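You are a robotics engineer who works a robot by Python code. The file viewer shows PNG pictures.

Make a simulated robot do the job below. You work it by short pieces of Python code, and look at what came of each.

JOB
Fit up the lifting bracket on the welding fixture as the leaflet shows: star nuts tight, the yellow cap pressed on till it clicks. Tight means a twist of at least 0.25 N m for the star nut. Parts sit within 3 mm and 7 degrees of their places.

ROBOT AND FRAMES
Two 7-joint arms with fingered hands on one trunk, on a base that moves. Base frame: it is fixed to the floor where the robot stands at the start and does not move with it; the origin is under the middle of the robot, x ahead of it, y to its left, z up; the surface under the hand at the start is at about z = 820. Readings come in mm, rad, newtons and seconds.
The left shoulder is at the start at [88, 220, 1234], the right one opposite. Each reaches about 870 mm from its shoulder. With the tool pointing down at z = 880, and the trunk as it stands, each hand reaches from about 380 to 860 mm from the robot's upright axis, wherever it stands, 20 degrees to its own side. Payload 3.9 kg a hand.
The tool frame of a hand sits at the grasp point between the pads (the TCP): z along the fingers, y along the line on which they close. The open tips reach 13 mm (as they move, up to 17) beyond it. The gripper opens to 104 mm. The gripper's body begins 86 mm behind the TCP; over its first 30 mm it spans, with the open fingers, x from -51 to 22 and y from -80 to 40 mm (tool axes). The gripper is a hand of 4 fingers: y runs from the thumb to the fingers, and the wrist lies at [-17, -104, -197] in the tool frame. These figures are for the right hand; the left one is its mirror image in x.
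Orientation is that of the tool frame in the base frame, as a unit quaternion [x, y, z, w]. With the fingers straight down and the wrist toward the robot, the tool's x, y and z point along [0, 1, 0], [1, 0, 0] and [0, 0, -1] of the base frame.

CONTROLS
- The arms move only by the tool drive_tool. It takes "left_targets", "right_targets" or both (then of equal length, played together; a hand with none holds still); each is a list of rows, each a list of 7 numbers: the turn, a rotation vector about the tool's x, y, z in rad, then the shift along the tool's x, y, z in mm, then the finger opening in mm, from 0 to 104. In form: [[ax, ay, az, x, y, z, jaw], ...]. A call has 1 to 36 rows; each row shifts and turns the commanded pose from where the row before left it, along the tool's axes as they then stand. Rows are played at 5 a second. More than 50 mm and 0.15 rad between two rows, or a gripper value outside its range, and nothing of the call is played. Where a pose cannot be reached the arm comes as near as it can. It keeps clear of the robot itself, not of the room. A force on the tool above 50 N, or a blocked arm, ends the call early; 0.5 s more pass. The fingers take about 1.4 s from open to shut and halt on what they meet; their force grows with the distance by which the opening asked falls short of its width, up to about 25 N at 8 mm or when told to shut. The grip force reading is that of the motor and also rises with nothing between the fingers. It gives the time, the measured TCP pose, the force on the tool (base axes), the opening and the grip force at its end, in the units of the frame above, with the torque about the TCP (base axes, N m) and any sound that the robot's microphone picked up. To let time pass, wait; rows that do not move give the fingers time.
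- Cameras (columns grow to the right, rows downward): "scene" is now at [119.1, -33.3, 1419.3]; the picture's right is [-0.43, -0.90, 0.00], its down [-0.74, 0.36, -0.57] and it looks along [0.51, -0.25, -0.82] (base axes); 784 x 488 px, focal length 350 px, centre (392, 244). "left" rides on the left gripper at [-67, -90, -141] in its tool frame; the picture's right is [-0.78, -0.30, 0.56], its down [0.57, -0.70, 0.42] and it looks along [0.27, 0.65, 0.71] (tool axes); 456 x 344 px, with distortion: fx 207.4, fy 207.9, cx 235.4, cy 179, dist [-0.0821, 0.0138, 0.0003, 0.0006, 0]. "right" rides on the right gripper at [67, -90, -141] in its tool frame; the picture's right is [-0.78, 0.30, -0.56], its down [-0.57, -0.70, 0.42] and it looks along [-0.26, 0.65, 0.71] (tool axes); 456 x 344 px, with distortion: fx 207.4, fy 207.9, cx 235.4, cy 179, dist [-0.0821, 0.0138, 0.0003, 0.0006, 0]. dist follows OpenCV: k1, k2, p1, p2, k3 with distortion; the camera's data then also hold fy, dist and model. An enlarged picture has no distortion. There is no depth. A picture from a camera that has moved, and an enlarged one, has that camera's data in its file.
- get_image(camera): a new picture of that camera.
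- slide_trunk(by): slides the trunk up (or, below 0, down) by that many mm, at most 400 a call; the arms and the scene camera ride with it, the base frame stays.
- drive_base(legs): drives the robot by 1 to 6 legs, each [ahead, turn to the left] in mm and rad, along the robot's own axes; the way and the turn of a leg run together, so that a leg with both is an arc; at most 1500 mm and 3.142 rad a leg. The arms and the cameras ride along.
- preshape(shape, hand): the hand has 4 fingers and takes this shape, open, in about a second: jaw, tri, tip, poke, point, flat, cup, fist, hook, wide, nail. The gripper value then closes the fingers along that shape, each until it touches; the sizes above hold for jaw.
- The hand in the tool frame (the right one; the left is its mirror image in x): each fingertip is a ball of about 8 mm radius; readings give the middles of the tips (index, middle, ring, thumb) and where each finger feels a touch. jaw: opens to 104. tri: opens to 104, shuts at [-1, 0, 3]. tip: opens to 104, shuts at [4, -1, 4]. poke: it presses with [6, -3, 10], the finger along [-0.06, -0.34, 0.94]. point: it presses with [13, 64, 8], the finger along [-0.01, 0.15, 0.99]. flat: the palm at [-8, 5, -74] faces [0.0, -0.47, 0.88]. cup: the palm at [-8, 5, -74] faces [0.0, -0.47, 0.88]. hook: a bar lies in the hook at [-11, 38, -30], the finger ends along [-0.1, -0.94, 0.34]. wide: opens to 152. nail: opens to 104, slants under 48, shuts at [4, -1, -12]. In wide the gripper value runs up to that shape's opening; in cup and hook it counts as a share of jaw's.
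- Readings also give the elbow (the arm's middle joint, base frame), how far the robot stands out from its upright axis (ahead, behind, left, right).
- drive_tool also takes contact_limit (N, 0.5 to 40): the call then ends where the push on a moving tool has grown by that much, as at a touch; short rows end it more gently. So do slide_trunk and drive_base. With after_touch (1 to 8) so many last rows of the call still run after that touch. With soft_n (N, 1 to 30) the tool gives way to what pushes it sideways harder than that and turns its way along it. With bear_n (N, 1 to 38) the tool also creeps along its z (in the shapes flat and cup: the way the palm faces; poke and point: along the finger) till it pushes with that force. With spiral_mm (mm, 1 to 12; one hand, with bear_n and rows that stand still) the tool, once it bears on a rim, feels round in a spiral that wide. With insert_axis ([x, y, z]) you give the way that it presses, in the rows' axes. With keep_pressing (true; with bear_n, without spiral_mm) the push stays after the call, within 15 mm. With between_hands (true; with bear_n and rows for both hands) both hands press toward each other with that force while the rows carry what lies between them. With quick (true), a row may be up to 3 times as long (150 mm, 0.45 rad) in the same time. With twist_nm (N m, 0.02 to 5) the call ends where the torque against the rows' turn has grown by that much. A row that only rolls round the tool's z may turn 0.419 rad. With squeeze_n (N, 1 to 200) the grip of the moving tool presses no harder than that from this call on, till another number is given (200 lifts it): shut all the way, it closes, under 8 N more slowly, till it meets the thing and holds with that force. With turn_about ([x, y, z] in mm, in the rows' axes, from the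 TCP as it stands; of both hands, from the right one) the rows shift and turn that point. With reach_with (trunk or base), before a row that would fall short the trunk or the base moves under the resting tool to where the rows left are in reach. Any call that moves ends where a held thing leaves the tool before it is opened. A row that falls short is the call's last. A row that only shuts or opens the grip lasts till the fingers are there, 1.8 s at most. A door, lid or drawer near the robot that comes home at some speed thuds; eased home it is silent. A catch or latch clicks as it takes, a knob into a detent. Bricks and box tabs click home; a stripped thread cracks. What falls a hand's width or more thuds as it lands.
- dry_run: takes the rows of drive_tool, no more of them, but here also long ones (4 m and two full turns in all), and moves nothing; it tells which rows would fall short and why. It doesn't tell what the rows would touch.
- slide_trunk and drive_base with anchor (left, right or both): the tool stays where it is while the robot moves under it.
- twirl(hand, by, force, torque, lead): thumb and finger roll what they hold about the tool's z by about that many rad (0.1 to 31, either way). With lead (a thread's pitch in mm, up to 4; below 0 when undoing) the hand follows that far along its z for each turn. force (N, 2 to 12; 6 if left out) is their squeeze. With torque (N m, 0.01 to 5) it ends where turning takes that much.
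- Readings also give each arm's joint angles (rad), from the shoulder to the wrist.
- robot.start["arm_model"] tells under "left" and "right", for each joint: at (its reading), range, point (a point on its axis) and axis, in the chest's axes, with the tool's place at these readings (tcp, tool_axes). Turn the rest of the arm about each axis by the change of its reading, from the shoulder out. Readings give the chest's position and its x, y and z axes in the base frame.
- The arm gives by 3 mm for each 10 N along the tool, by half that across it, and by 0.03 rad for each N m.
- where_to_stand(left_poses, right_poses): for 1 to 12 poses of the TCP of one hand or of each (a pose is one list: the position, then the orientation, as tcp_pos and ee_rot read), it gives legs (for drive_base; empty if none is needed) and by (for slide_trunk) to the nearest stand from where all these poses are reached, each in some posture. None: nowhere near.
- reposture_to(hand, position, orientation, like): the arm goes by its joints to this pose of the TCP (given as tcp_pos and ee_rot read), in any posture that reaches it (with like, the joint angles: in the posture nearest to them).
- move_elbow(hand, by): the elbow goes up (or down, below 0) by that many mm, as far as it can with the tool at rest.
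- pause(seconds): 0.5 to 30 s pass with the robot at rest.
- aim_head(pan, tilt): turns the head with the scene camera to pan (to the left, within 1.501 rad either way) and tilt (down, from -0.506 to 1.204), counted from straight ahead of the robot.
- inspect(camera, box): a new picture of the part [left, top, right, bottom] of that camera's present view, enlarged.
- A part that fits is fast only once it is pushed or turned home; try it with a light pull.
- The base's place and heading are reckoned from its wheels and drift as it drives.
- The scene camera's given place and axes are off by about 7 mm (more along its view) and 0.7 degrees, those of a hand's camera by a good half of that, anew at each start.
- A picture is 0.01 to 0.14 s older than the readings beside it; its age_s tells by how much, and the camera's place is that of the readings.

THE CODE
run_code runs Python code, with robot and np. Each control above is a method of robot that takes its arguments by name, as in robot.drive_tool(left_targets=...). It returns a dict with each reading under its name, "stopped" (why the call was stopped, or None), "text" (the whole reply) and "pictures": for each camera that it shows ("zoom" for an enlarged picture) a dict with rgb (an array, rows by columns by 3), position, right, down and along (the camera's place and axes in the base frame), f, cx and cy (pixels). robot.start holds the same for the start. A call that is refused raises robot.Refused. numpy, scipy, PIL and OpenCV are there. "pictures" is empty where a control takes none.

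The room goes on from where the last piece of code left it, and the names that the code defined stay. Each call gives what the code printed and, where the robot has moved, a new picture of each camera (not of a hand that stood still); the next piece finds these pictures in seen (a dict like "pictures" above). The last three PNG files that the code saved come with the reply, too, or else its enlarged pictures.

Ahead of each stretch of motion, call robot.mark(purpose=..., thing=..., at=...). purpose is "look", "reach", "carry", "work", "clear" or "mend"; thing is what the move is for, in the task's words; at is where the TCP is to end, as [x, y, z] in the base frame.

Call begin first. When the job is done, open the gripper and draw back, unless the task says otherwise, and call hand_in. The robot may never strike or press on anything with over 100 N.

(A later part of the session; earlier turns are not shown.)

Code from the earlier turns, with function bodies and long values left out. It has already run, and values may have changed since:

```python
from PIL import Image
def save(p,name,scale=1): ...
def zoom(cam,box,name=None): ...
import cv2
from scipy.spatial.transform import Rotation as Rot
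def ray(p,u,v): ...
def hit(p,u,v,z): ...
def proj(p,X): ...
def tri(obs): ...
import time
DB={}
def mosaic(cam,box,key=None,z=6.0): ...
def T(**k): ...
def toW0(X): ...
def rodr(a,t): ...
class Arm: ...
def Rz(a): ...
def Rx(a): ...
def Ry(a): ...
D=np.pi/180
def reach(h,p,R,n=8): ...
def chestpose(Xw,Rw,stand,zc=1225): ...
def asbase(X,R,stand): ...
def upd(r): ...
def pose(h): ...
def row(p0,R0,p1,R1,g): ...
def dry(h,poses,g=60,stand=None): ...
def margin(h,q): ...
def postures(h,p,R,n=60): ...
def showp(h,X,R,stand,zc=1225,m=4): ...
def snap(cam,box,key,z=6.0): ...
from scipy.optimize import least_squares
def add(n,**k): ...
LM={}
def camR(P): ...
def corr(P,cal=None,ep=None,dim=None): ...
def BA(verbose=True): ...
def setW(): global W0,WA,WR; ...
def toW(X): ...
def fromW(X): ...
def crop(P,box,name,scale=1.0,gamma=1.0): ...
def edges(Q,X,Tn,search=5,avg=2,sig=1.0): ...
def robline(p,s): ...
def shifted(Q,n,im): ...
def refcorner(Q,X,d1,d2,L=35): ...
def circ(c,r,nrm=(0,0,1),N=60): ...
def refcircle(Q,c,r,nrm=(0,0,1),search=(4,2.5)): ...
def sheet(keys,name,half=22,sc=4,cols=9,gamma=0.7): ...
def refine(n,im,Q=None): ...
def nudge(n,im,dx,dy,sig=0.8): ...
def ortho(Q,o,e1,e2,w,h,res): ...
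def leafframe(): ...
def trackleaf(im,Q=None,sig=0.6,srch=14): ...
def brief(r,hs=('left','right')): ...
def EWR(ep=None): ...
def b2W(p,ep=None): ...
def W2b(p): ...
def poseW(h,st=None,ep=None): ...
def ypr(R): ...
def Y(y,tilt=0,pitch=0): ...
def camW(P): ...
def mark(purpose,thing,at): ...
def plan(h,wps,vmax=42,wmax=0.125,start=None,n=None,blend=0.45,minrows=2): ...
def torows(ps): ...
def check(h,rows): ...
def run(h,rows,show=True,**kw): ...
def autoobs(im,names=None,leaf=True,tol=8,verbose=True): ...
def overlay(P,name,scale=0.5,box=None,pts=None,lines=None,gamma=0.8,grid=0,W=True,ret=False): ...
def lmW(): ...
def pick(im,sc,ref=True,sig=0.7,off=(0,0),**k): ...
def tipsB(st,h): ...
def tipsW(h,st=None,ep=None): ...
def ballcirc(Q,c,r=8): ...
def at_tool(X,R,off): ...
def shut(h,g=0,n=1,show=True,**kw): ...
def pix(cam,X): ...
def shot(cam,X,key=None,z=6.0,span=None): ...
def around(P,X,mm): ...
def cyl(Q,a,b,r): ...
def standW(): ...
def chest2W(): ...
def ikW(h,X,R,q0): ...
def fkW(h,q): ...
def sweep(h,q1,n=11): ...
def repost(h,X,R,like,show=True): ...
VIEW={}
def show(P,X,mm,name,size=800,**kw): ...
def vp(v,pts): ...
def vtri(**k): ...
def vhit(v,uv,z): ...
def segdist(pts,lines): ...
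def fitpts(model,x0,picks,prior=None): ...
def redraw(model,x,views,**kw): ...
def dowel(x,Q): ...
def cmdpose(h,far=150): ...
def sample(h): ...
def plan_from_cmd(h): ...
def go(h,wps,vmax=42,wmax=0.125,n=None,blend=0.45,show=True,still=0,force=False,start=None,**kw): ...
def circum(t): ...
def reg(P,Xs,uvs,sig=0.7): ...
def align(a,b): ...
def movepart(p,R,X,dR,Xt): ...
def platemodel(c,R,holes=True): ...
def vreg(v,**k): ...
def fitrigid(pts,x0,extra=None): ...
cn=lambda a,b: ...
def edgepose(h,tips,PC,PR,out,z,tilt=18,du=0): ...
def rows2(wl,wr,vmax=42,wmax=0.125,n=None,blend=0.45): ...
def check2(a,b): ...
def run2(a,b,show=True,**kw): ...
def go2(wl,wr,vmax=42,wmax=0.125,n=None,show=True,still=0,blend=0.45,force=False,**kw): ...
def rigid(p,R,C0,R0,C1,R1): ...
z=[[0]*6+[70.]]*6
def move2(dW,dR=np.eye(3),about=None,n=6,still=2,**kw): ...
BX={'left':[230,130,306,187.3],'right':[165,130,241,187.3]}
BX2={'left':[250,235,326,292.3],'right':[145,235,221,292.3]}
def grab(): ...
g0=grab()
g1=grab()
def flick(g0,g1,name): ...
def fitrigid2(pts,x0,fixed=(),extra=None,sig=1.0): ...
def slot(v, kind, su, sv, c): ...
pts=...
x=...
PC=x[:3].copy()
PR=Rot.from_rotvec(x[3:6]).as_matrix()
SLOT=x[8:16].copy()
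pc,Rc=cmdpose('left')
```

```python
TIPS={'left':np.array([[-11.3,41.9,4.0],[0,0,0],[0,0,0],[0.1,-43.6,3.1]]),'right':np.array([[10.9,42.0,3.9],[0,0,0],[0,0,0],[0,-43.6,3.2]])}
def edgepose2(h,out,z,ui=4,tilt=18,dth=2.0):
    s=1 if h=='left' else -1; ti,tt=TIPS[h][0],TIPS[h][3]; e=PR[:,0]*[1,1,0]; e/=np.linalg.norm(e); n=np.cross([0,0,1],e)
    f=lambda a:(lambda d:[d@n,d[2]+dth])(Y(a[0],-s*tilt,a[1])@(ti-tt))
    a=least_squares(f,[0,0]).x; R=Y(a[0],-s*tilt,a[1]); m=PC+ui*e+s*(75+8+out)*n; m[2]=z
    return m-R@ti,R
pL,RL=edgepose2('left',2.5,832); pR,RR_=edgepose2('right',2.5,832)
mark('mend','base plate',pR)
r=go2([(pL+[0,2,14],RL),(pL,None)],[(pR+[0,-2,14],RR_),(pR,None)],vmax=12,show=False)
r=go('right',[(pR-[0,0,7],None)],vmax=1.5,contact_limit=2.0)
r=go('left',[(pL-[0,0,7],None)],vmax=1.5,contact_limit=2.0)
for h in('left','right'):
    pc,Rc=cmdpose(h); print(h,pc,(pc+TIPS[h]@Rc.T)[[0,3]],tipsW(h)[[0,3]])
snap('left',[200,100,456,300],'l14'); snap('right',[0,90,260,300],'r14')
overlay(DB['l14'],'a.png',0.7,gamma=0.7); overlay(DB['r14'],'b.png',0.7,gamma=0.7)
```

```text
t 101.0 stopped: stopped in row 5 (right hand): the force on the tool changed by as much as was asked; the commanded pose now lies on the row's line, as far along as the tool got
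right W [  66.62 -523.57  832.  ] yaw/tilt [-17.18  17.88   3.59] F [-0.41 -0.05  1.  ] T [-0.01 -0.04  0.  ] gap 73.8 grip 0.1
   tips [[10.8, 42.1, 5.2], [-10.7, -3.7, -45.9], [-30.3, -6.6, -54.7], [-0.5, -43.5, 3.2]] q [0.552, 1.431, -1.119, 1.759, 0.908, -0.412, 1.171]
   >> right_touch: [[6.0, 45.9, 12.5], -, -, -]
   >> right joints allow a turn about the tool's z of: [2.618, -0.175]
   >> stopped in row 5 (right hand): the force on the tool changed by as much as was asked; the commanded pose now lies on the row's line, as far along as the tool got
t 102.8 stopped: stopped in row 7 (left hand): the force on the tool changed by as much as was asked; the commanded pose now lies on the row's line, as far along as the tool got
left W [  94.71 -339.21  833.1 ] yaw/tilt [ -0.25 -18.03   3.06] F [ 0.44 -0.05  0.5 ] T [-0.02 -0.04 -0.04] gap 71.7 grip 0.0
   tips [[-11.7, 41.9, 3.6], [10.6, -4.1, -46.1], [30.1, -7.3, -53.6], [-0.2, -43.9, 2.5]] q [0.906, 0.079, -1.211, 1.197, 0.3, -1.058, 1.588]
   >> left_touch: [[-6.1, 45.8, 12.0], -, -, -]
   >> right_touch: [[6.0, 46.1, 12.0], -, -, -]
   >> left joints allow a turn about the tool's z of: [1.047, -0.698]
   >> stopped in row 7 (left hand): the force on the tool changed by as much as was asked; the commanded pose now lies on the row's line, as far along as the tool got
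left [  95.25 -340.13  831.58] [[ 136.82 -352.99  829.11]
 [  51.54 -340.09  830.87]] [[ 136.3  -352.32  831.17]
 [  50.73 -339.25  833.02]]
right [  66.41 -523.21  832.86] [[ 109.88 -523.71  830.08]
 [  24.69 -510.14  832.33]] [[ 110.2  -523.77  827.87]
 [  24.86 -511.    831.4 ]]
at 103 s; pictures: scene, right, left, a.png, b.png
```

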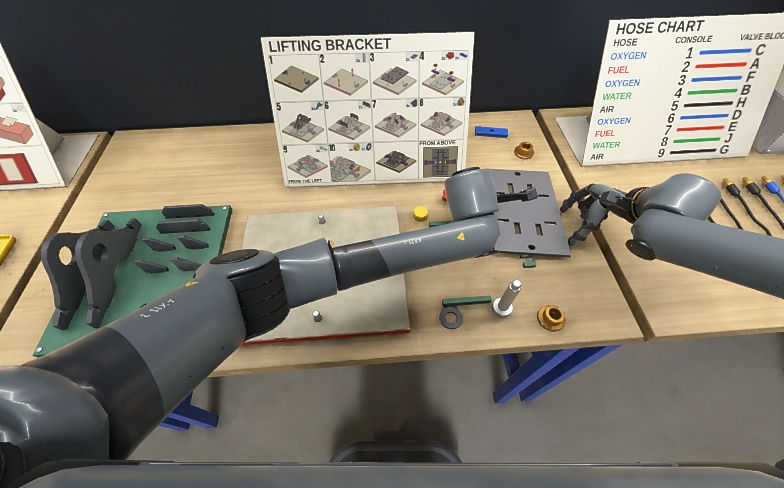

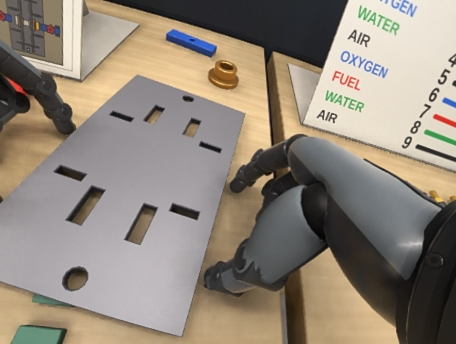

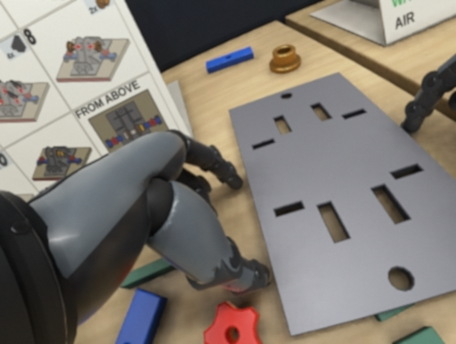

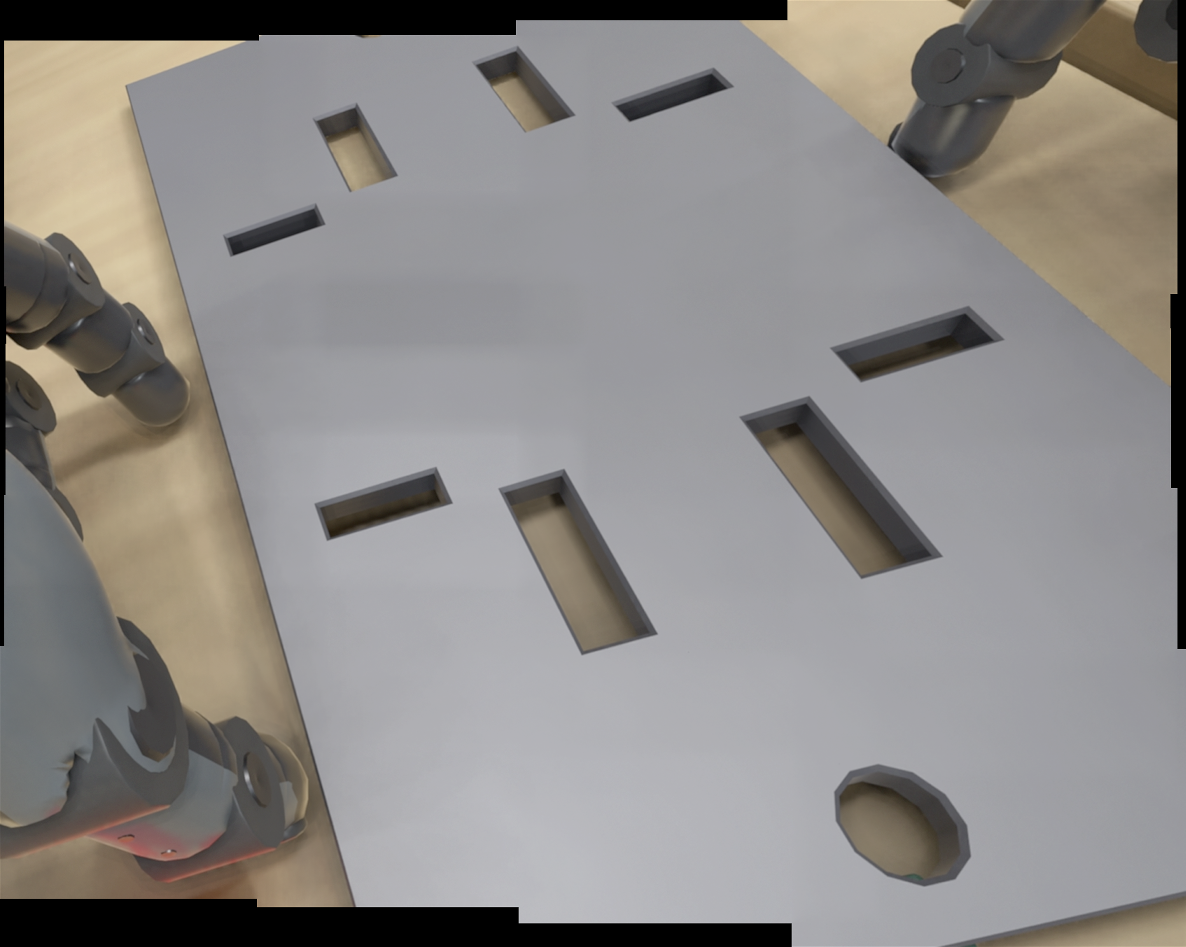

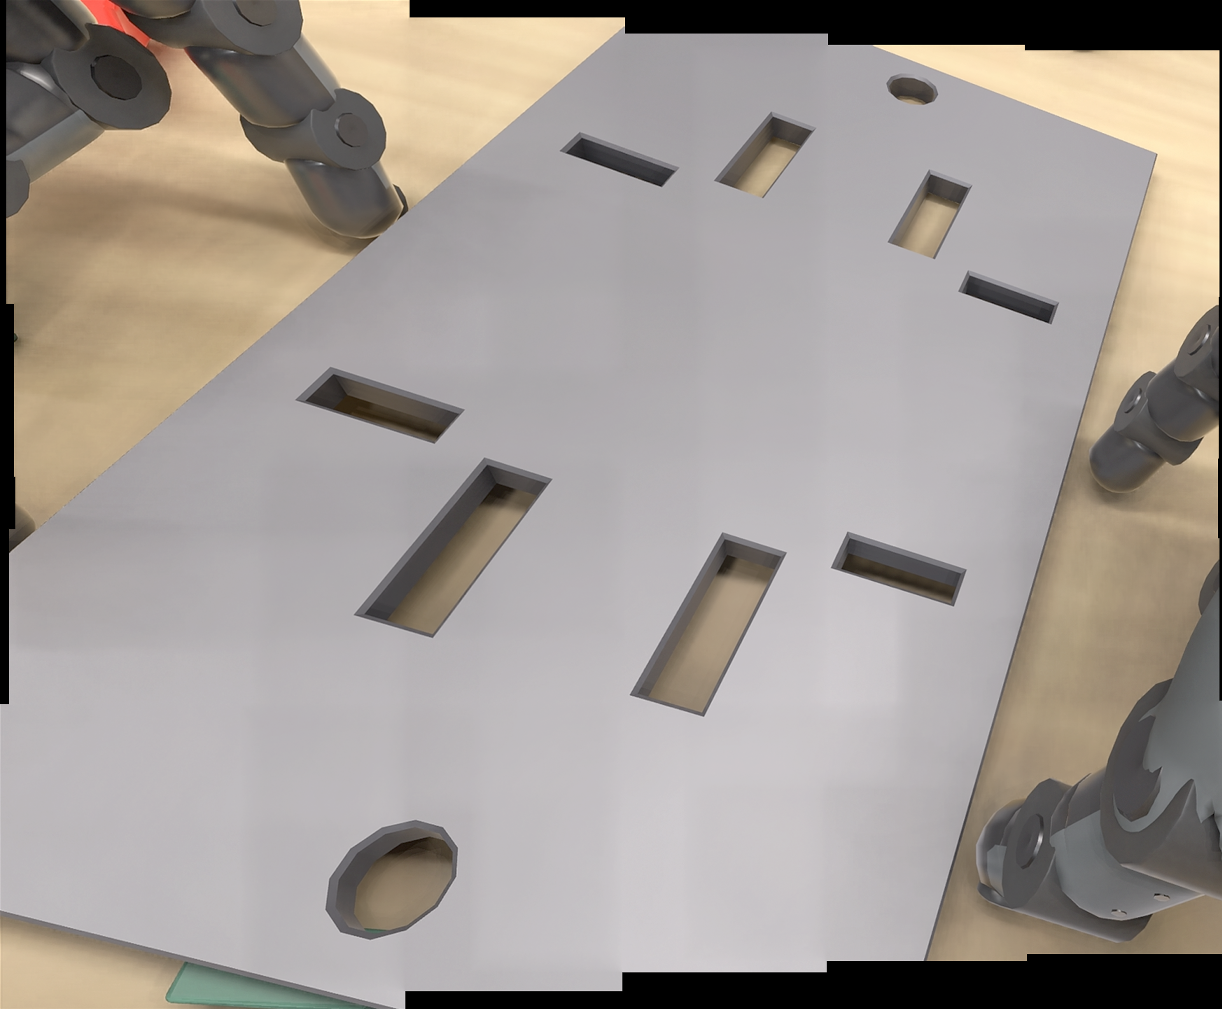

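```python
nW=np.cross([0,0,1],PR[:,0]); nW/=np.linalg.norm(nW)
(pl,Rl),(pr_,Rr)=cmdpose('left'),cmdpose('right')
mark('mend','base plate',pr_+3*nW)
r=go2([(pl-3.5*nW-[0,0,0.7],Rl)],[(pr_+2.5*nW-[0,0,0.7],Rr)],n=2,show=False)
r=run2(z,z,bear_n=24,between_hands=True)
mark('carry','base plate',(-40,-85,850))
r=move2(np.array([0,0,18.]),n=7,still=2,bear_n=24,between_hands=True)
BX={'left':[255,165,331,222.3],'right':[140,165,216,222.3]}; BX2={'left':[360,240,436,297.3],'right':[40,240,116,297.3]}
g0=grab(); t0=time.time()
r=upd(robot.pause(seconds=3)); brief(r)
g1=grab(); flick(g0,g1,'a.png')
```

```text
t 105.3 stopped: None
left W [  96.33 -347.47  832.6 ] yaw/tilt [  0.67 -17.05   2.54] F [-2.06 27.77  6.4 ] T [ 0.03 -0.15  0.08] gap 67.4 grip 0.2
   tips [[-11.0, 39.8, 4.1], [10.6, -4.1, -46.1], [30.1, -7.3, -53.6], [2.6, -44.9, 1.9]] q [0.927, 0.028, -1.215, 1.129, 0.291, -1.066, 1.599]
right W [  67.21 -515.22  831.8 ] yaw/tilt [-18.25  16.66   3.42] F [ -2.93 -22.49   0.3 ] T [-0.08 -0.02 -0.23] gap 68.8 grip 0.0
   tips [[11.4, 42.6, 3.9], [-10.7, -3.7, -45.9], [-30.3, -6.6, -54.7], [-3.3, -43.0, 2.1]] q [0.531, 1.41, -1.093, 1.772, 0.829, -0.463, 1.241]
   >> left_mean force: [6.42, 18.07, 5.97]
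   >> left_touch: [[-12.1, 42.2, 9.4], -, -, [-1.6, -46.2, 5.1]]
   >> right_mean force: [-7.85, -13.31, 0.94]
   >> right_touch: [[15.3, 44.9, 7.9], -, -, [3.1, -43.4, 4.2]]
   >> left joints allow a turn about the tool's z of: [0.873, -0.524]
   >> right joints allow a turn about the tool's z of: [2.618, -0.175]
t 107.6 stopped: None
left W [  98.27 -349.19  841.7 ] yaw/tilt [ -0.58 -16.71   3.08] F [ 3.09 23.19 -4.8 ] T [ 0.15 -0.16 -0.57] gap 70.4 grip 0.0
   tips [[-10.8, 43.5, 3.8], [10.6, -4.1, -46.1], [30.1, -7.3, -53.6], [2.1, -43.5, 2.9]] q [0.935, 0.045, -1.194, 1.169, 0.318, -1.093, 1.56]
right W [  66.7  -519.26  843.7 ] yaw/tilt [-17.93  16.35   3.78] F [ -0.97 -24.85  -9.6 ] T [-0.26 -0.12  0.03] gap 68.1 grip 0.0
   tips [[11.3, 40.7, 3.8], [-10.7, -3.7, -45.9], [-30.3, -6.6, -54.7], [0.2, -43.8, 3.3]] q [0.546, 1.445, -1.091, 1.805, 0.864, -0.476, 1.218]
   >> left_mean force: [10.26, 21.4, -5.48]
   >> left_touch: [[-15.5, 44.5, 11.1], -, -, [-3.4, -44.6, 5.1]]
   >> right_mean force: [-9.58, -22.37, -8.9]
   >> right_touch: [[15.6, 43.6, 11.7], -, -, [4.6, -46.2, 5.9]]
   >> left joints allow a turn about the tool's z of: [1.047, -0.524]
   >> right joints allow a turn about the tool's z of: [2.793, -0.175]
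t 110.6 stopped: None
left W [  98.29 -348.97  841.8 ] yaw/tilt [ -0.35 -16.74   2.86] F [ 2.39 23.36 -5.1 ] T [ 0.09 -0.3  -0.52] gap 68.2 grip 0.0
   tips [[-10.9, 41.2, 3.9], [10.6, -4.1, -46.1], [30.1, -7.3, -53.6], [2.1, -43.5, 2.9]] q [0.934, 0.047, -1.196, 1.171, 0.309, -1.089, 1.566]
right W [  67.28 -519.37  843.6 ] yaw/tilt [-17.66  16.21   3.68] F [ -2.32 -24.4   -8.  ] T [-0.25 -0.1   0.11] gap 67.5 grip 0.0
   tips [[10.6, 42.4, 4.3], [-10.7, -3.7, -45.9], [-30.3, -6.6, -54.7], [0.0, -41.3, 2.5]] q [0.546, 1.447, -1.093, 1.806, 0.869, -0.475, 1.213]
   >> left_mean force: [11.28, 20.79, -4.72]
   >> left_touch: [[-14.7, 44.1, 11.1], -, -, [-2.7, -44.9, 5.1]]
   >> right_mean force: [-10.33, -21.58, -8.09]
   >> right_touch: [[14.7, 43.7, 11.7], -, -, [5.7, -45.9, 7.4]]
at 111 s; pictures: scene, right, left, a.png
```

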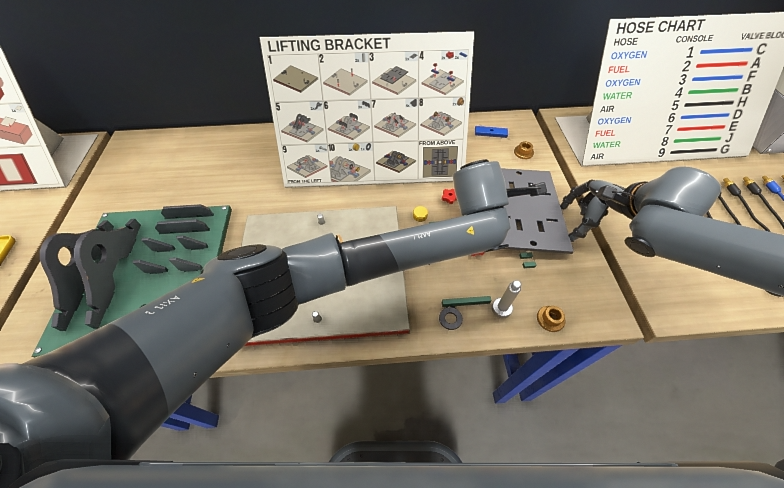

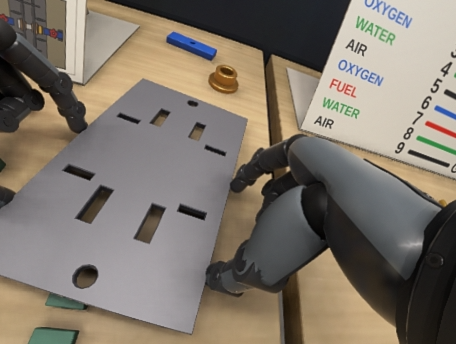

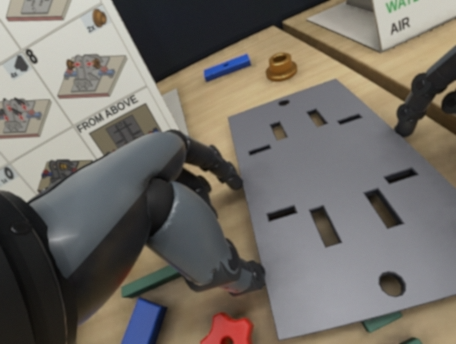

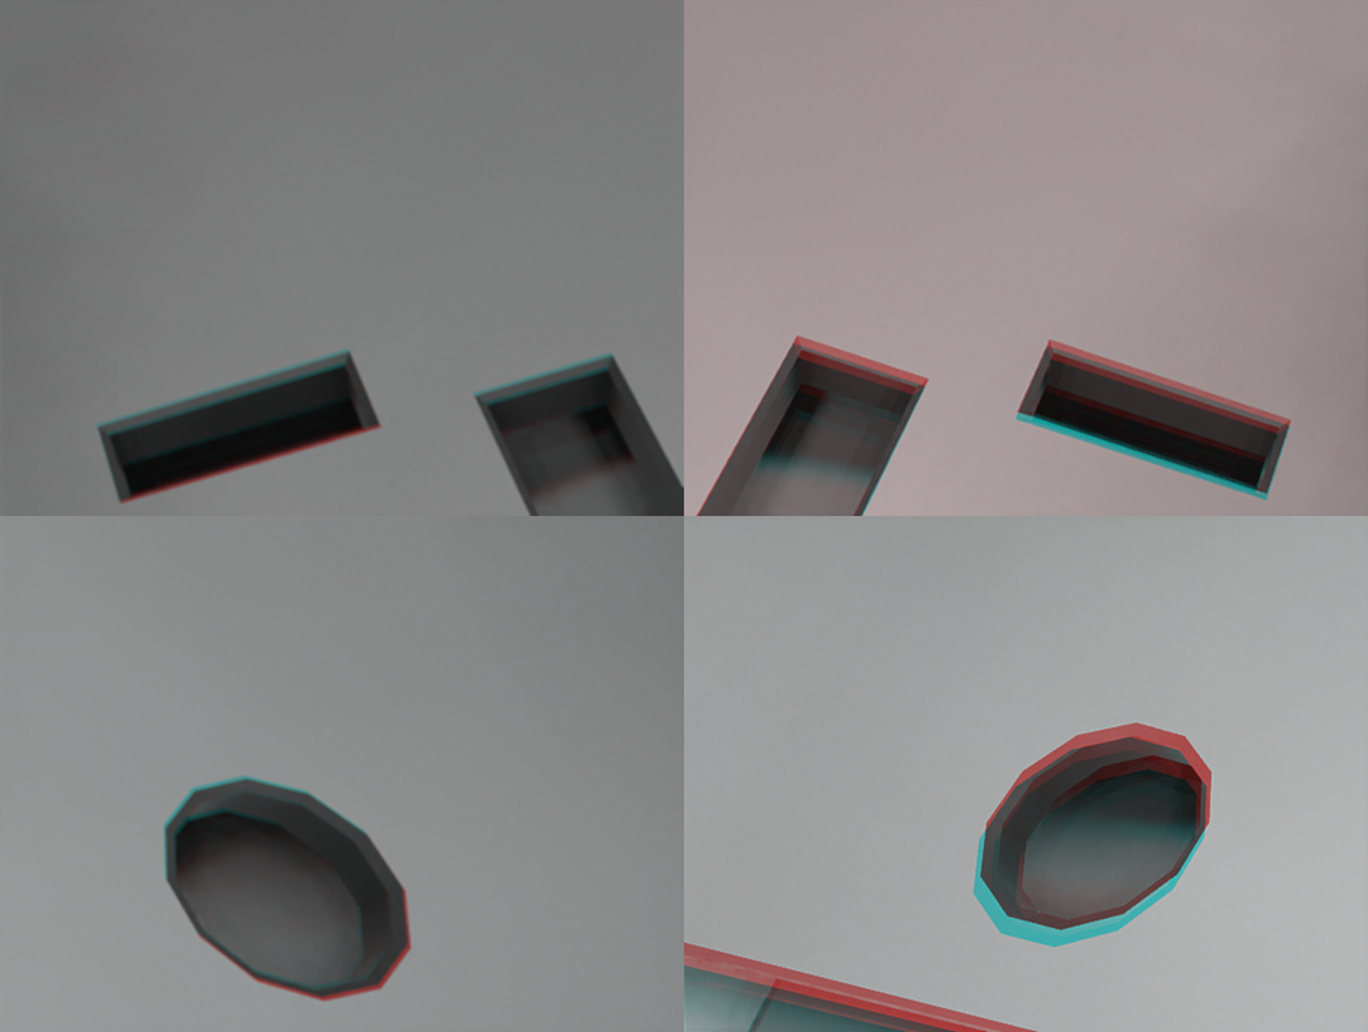

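```python
def plateedges(slots=True,holes=True):
    E=[]
    def seg(a,b,n): a=np.array(a,float);b=np.array(b,float); t=np.linspace(0.1,0.9,n)[:,None]; E.append((a+t*(b-a),np.tile((b-a)/np.linalg.norm(b-a),(n,1))))
    def rect(u0,u1,v0,v1,n):
        c=[(u0,v0,0),(u1,v0,0),(u1,v1,0),(u0,v1,0)]
        for i in range(4): seg(c[i],c[(i+1)%4],n)
    rect(-121.4,121.4,-74.6,74.6,20)
    for su in(1,-1):
        for sv in(1,-1): rect(su*SLOT[0],su*SLOT[1],sv*SLOT[2],sv*SLOT[3],5); rect(su*SLOT[4],su*SLOT[5],sv*SLOT[6],sv*SLOT[7],5)
        X,T_,_,_=circ(np.array([su*107.85,0,0]),7.2,N=24); E.append((X,T_))
    return np.concatenate([e[0] for e in E]),np.concatenate([e[1] for e in E])
PE=plateedges()
def edgefit(Ps,model,c,R,searches=(14,8,4,3),prior=None,verbose=True):
    X,Tn=model; c=np.array(c,float)
    for se in searches:
        data=[]
        for P in Ps:
            Q=camW(P); p_,n_,s_=edges(Q,c+X@R.T,Tn@R.T,se); uv=proj(Q,c+X@R.T).astype(int); H,W=P['rgb'].shape[:2]
            ok=(s_>3)&(P['rgb'][np.clip(uv[:,1],0,H-1),np.clip(uv[:,0],0,W-1)].sum(1)>0); data.append((Q,p_[ok],n_[ok],X[ok]))
        def f(x):
            R2=Rot.from_rotvec(x[3:]/100).as_matrix()@R
            o=[((proj(Q,c+x[:3]+Xo@R2.T)-p_)*n_).sum(1) for Q,p_,n_,Xo in data]
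            if prior: o.append(np.atleast_1d(prior(c+x[:3],R2)))
            return np.concatenate(o)
        so=least_squares(f,np.zeros(6),loss='cauchy',f_scale=max(0.8,se/5)); c=c+so.x[:3]; R=Rot.from_rotvec(so.x[3:]/100).as_matrix()@R
    if verbose: print('n',len(so.fun),'inl %.2f'%(np.abs(so.fun)<1.5).mean(),'c',c,'ypr',Rot.from_matrix(R).as_euler('ZYX',degrees=True))
    return c,R
def platelines(c,R):
    out=platemodel(c,R)
    for su in(1,-1):
        for sv in(1,-1):
            for k in(0,4): a0_,a1,b0,b1=SLOT[k:k+4]; out.append(c+np.array([[su*a0_,sv*b0,0],[su*a1,sv*b0,0],[su*a1,sv*b1,0],[su*a0_,sv*b1,0],[su*a0_,sv*b0,0]])@R.T)
    return out
for k in('l14','r14'): edgefit([DB[k]],PE,PC,PR)
snap('left',[200,70,456,344],'l15'); snap('right',[0,70,260,344],'r15'); snap('scene',[490,160,600,270],'s15')
overlay(DB['l15'],'a.png',0.6,gamma=0.7); overlay(DB['r15'],'b.png',0.6,gamma=0.7); overlay(DB['s15'],'c.png',1.4,gamma=0.7)
VIEW['a']=(DB['l15'],(0,0),.6);VIEW['b']=(DB['r15'],(0,0),0.6);VIEW['c']=(DB['s15'],(0,0),1.4)
```

```text
n 224 inl 0.93 c [ 118.16 -438.58  829.33] ypr [-8.98  2.29  0.01]
n 257 inl 0.94 c [ 118.11 -435.79  830.14] ypr [-9.01  2.13 -0.02]
at 111 s; pictures: a.png, b.png, c.png
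```

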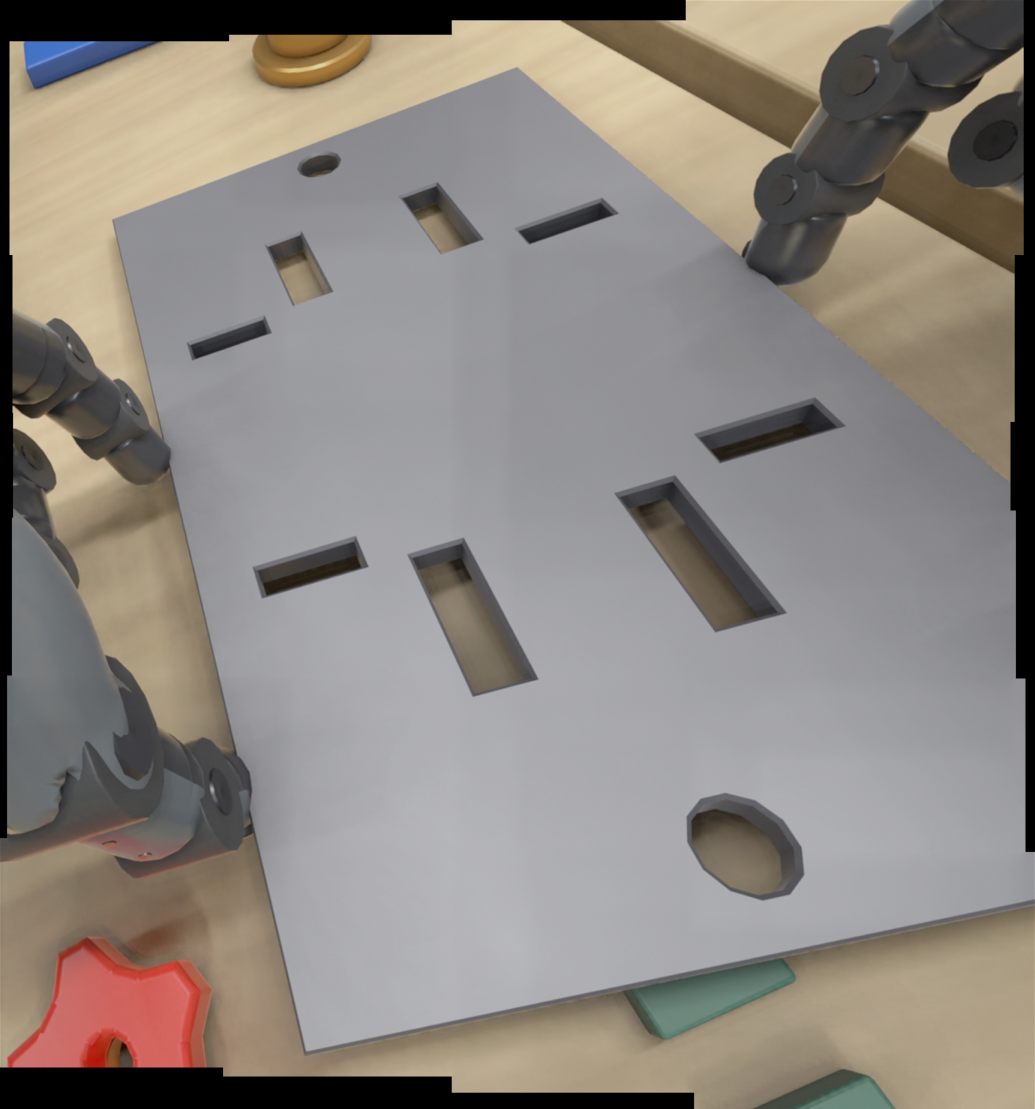

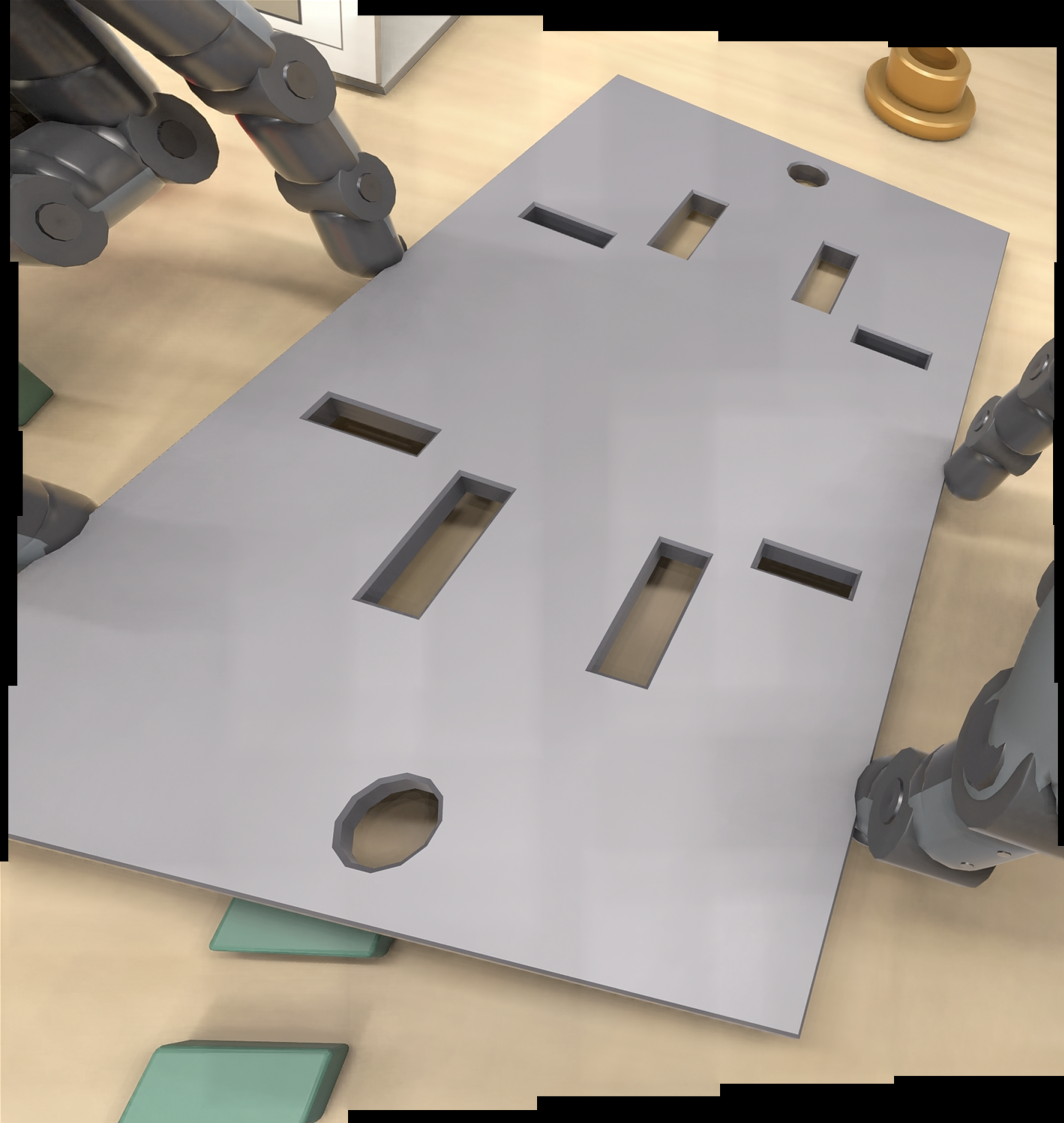

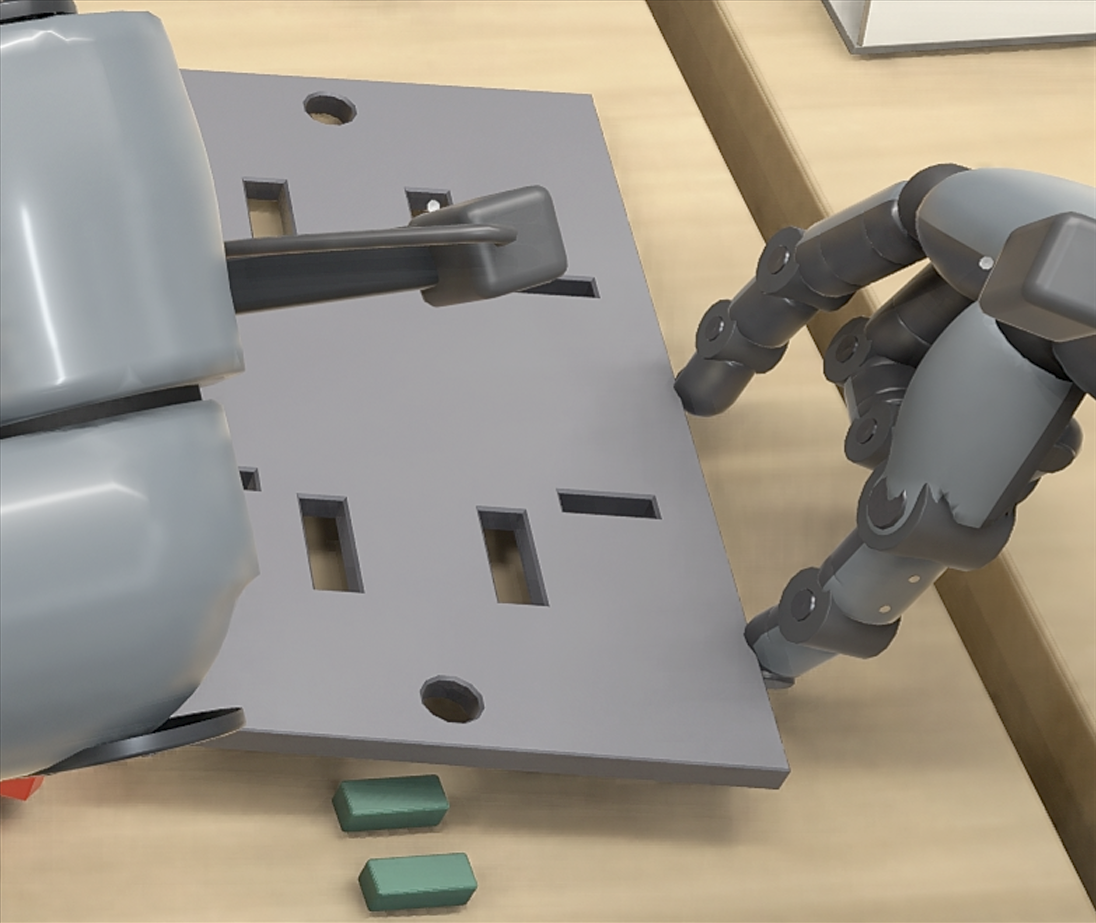

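```python
def platefit(pts,c0,R0):
    x=fitrigid(pts,np.r_[c0,Rot.from_matrix(R0).as_rotvec()]); return x[:3],Rot.from_rotvec(x[3:6]).as_matrix()
CN=lambda a,b:(a*121.4,b*74.6,0); HF=(107.85,0,0); HN=(-107.85,0,0)
res={}
for v,pts in dict(a=[((113,220),CN(1,1)),((517,68),CN(1,-1)),((305,1053),CN(-1,1)),((319,165),HF),((745,846),HN)],b=[((618,74),CN(1,1)),((1009,233),CN(1,-1)),((800,1036),CN(-1,-1)),((808,174),HF),((388,822),HN)],c=[((591,94),CN(1,-1)),((789,770),CN(-1,-1)),((330,108),HF),((451,699),HN)]).items():
    c,R=platefit([(v,q,L) for q,L in pts],PC,PR); c,R=edgefit([VIEW[v][0]],PE,c,R,(8,4,3)); res[v]=(c,R)
    print(v,'corner tops z',[(c+R@CN(a,b))[2].round(1) for a,b in((1,1),(1,-1),(-1,-1),(-1,1))])
    for h in('left','right'): print('   ',h,'tips in plate frame',((tipsW(h)[[0,3]]-c)@R).ravel())
```

```text
res [0.5 0.9 0.8 0.6 1.1]
n 266 inl 0.89 c [ 120.96 -442.09  834.33] ypr [-9.72  4.78  0.03]
a corner tops z [np.float64(824.3), np.float64(824.2), np.float64(844.4), np.float64(844.5)]
    left tips in plate frame [  3.89  82.63   5.21 -81.6   82.63  -0.67]
    right tips in plate frame [  2.98 -79.01   5.8  -81.35 -79.57   2.7 ]
res [0.8 0.2 0.7 0.5 0.9]
n 275 inl 0.94 c [ 120.05 -438.6   834.86] ypr [-9.8   4.77 -0.16]
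b corner tops z [np.float64(824.6), np.float64(825.0), np.float64(845.2), np.float64(844.7)]
    left tips in plate frame [  5.32  79.34   5.06 -80.18  79.25  -0.8 ]
    right tips in plate frame [  4.62 -82.3    5.14 -79.71 -82.96   2.04]
res [0.3 0.2 0.3 0.2]
n 217 inl 0.72 c [ 121.58 -440.08  834.07] ypr [-9.62  4.46  0.06]
c corner tops z [np.float64(824.7), np.float64(824.6), np.float64(843.4), np.float64(843.6)]
    left tips in plate frame [  3.77  80.54   5.4  -81.76  80.69  -0.01]
    right tips in plate frame [  2.58 -81.1    6.05 -81.77 -81.51   3.41]
at 111 s; pictures: none, as the robot has not moved
```

```python
Cn=np.array([121,-440.2,834.4])
mark('mend','base plate',(46,-520,832))
r=move2(np.array([-21,-1,0.]),Rz(9.7*D),about=Cn,n=7,still=0,bear_n=24,between_hands=True)
if not r['stopped']:
    r=move2(np.array([0,0,-15.]),n=4,still=1,bear_n=14,between_hands=True)
for h in('left','right'): pc,Rc=cmdpose(h); print(h,pc,ypr(Rc))
```

```text
t 112.5 stopped: None
left W [  62.98 -355.38  841.7 ] yaw/tilt [  9.   -16.83   2.29] F [-1.48 25.1  -3.3 ] T [ 0.13 -0.31 -0.63] gap 70.8 grip 0.0
   tips [[-10.1, 39.8, 5.4], [10.6, -4.1, -46.1], [30.1, -7.3, -53.6], [1.5, -41.3, 2.4]] q [0.871, -0.007, -1.216, 1.234, 0.169, -1.265, 1.772]
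right W [  60.36 -529.9   843.5 ] yaw/tilt [-8.26 16.39  3.59] F [  2.97 -25.93  -9.9 ] T [-0.33 -0.16 -0.01] gap 68.8 grip 0.0
   tips [[10.6, 42.4, 4.3], [-10.7, -3.7, -45.9], [-30.3, -6.6, -54.7], [0.2, -42.0, 2.3]] q [0.644, 1.491, -1.18, 1.777, 1.21, -0.386, 0.801]
   >> left_touch: [[-15.3, 41.9, 12.3], -, -, [-2.5, -44.0, 5.8]]
   >> right_touch: [[15.2, 45.9, 12.4], -, -, [5.1, -46.0, 10.0]]
   >> left joints allow a turn about the tool's z of: [2.094, -0.349]
   >> right joints allow a turn about the tool's z of: [2.793, 0.0]
t 114.0 stopped: None
left W [  60.91 -351.89  833.7 ] yaw/tilt [  8.78 -17.42   3.03] F [ 3.15 14.56 -0.4 ] T [ 0.02  0.05 -0.63] gap 67.4 grip 0.1
   tips [[-10.4, 41.4, 3.8], [10.6, -4.1, -46.1], [30.1, -7.3, -53.6], [-1.8, -41.8, 2.2]] q [0.853, 0.0, -1.218, 1.227, 0.171, -1.234, 1.766]
right W [  60.71 -530.83  838.9 ] yaw/tilt [-7.27 17.19  3.39] F [ -0.08 -17.03   6.  ] T [-0.03  0.1   0.31] gap 66.6 grip 0.1
   tips [[11.2, 41.2, 3.8], [-10.7, -3.7, -45.9], [-30.3, -6.6, -54.7], [2.4, -44.0, 2.2]] q [0.653, 1.47, -1.19, 1.742, 1.285, -0.368, 0.719]
   >> left_touch: [-, -, -, [-7.5, -44.6, 6.0]]
   >> right_touch: [[15.2, 44.1, 12.0], -, -, [4.8, -49.4, 11.4]]
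   >> left joints allow a turn about the tool's z of: [2.094, -0.349]
   >> right joints allow a turn about the tool's z of: [2.793, 0.0]
left [  58.2  -359.41  833.8 ] [  9.42 -18.12   3.06]
right [  59.54 -521.67  834.69] [-7.39 17.77  3.54]
at 114 s; pictures: scene, right, left
```

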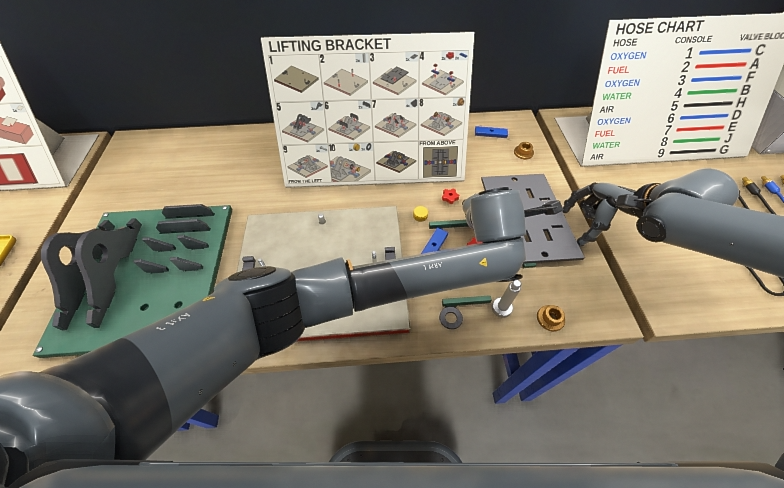

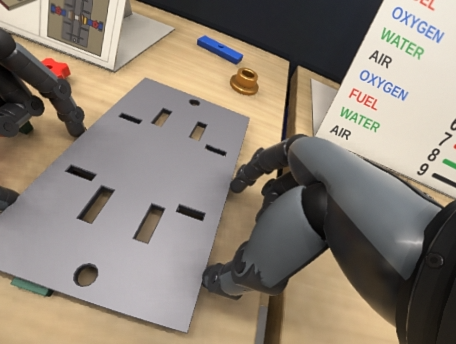

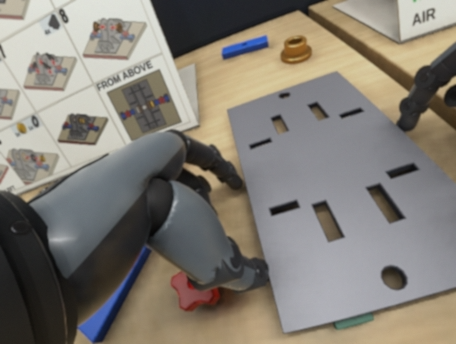

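```python
(pl,Rl),(pr_,Rr)=cmdpose('left'),cmdpose('right')
r=go2([(pl+[0,10,2],Rl,70),(pl+[-2,15,6],Rl,104)],[(pr_+[0,-12,4],Rr,70),(pr_+[-2,-17,6],Rr,104)],n=6,still=2)
snap('left',[200,70,456,344],'l16'); snap('right',[0,70,260,344],'r16')
res={}
for k in('l16','r16'): res[k]=edgefit([DB[k]],PE,[100,-441,830.3],Ry(2.45*D),(30,20,12,6,3))
overlay(DB['l16'],'a.png',0.6,gamma=0.7,lines=platelines(*res['l16'])); overlay(DB['r16'],'b.png',0.6,gamma=0.7,lines=platelines(*res['r16']))
```

```text
t 120.5 stopped: None
left W [  56.67 -344.94  839.4 ] yaw/tilt [  9.49 -17.99   3.33] F [ 0.26  0.74 -0.6 ] T [-0.01  0.01  0.  ] gap 95.1 grip 0.1
   tips [[-12.1, 58.5, 3.0], [10.6, -4.1, -46.1], [30.1, -7.3, -53.6], [-1.0, -59.7, 0.0]] q [0.829, 0.031, -1.206, 1.299, 0.155, -1.267, 1.773]
right W [  58.32 -538.37  840.8 ] yaw/tilt [-7.6  18.02  3.48] F [-0.29  0.21 -0.9 ] T [ 0.01 -0.01 -0.03] gap 97.9 grip 0.1
   tips [[12.1, 55.5, 3.7], [-10.7, -3.7, -45.9], [-30.3, -6.6, -54.7], [-0.6, -60.5, 0.8]] q [0.656, 1.484, -1.187, 1.731, 1.37, -0.363, 0.648]
   >> left_mean force: [0.23, 0.04, -0.15]
   >> right_mean force: [-0.08, -0.15, 0.11]
   >> left joints allow a turn about the tool's z of: [2.269, -0.524]
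   >> right joints allow a turn about the tool's z of: [0.0, 0.0]
n 273 inl 0.91 c [ 100.87 -444.58  828.44] ypr [-0.45  2.52  0.05]
n 278 inl 0.96 c [ 100.03 -440.53  829.75] ypr [-0.45  2.42 -0.06]
at 151 s; pictures: scene, right, left, a.png, b.png
```

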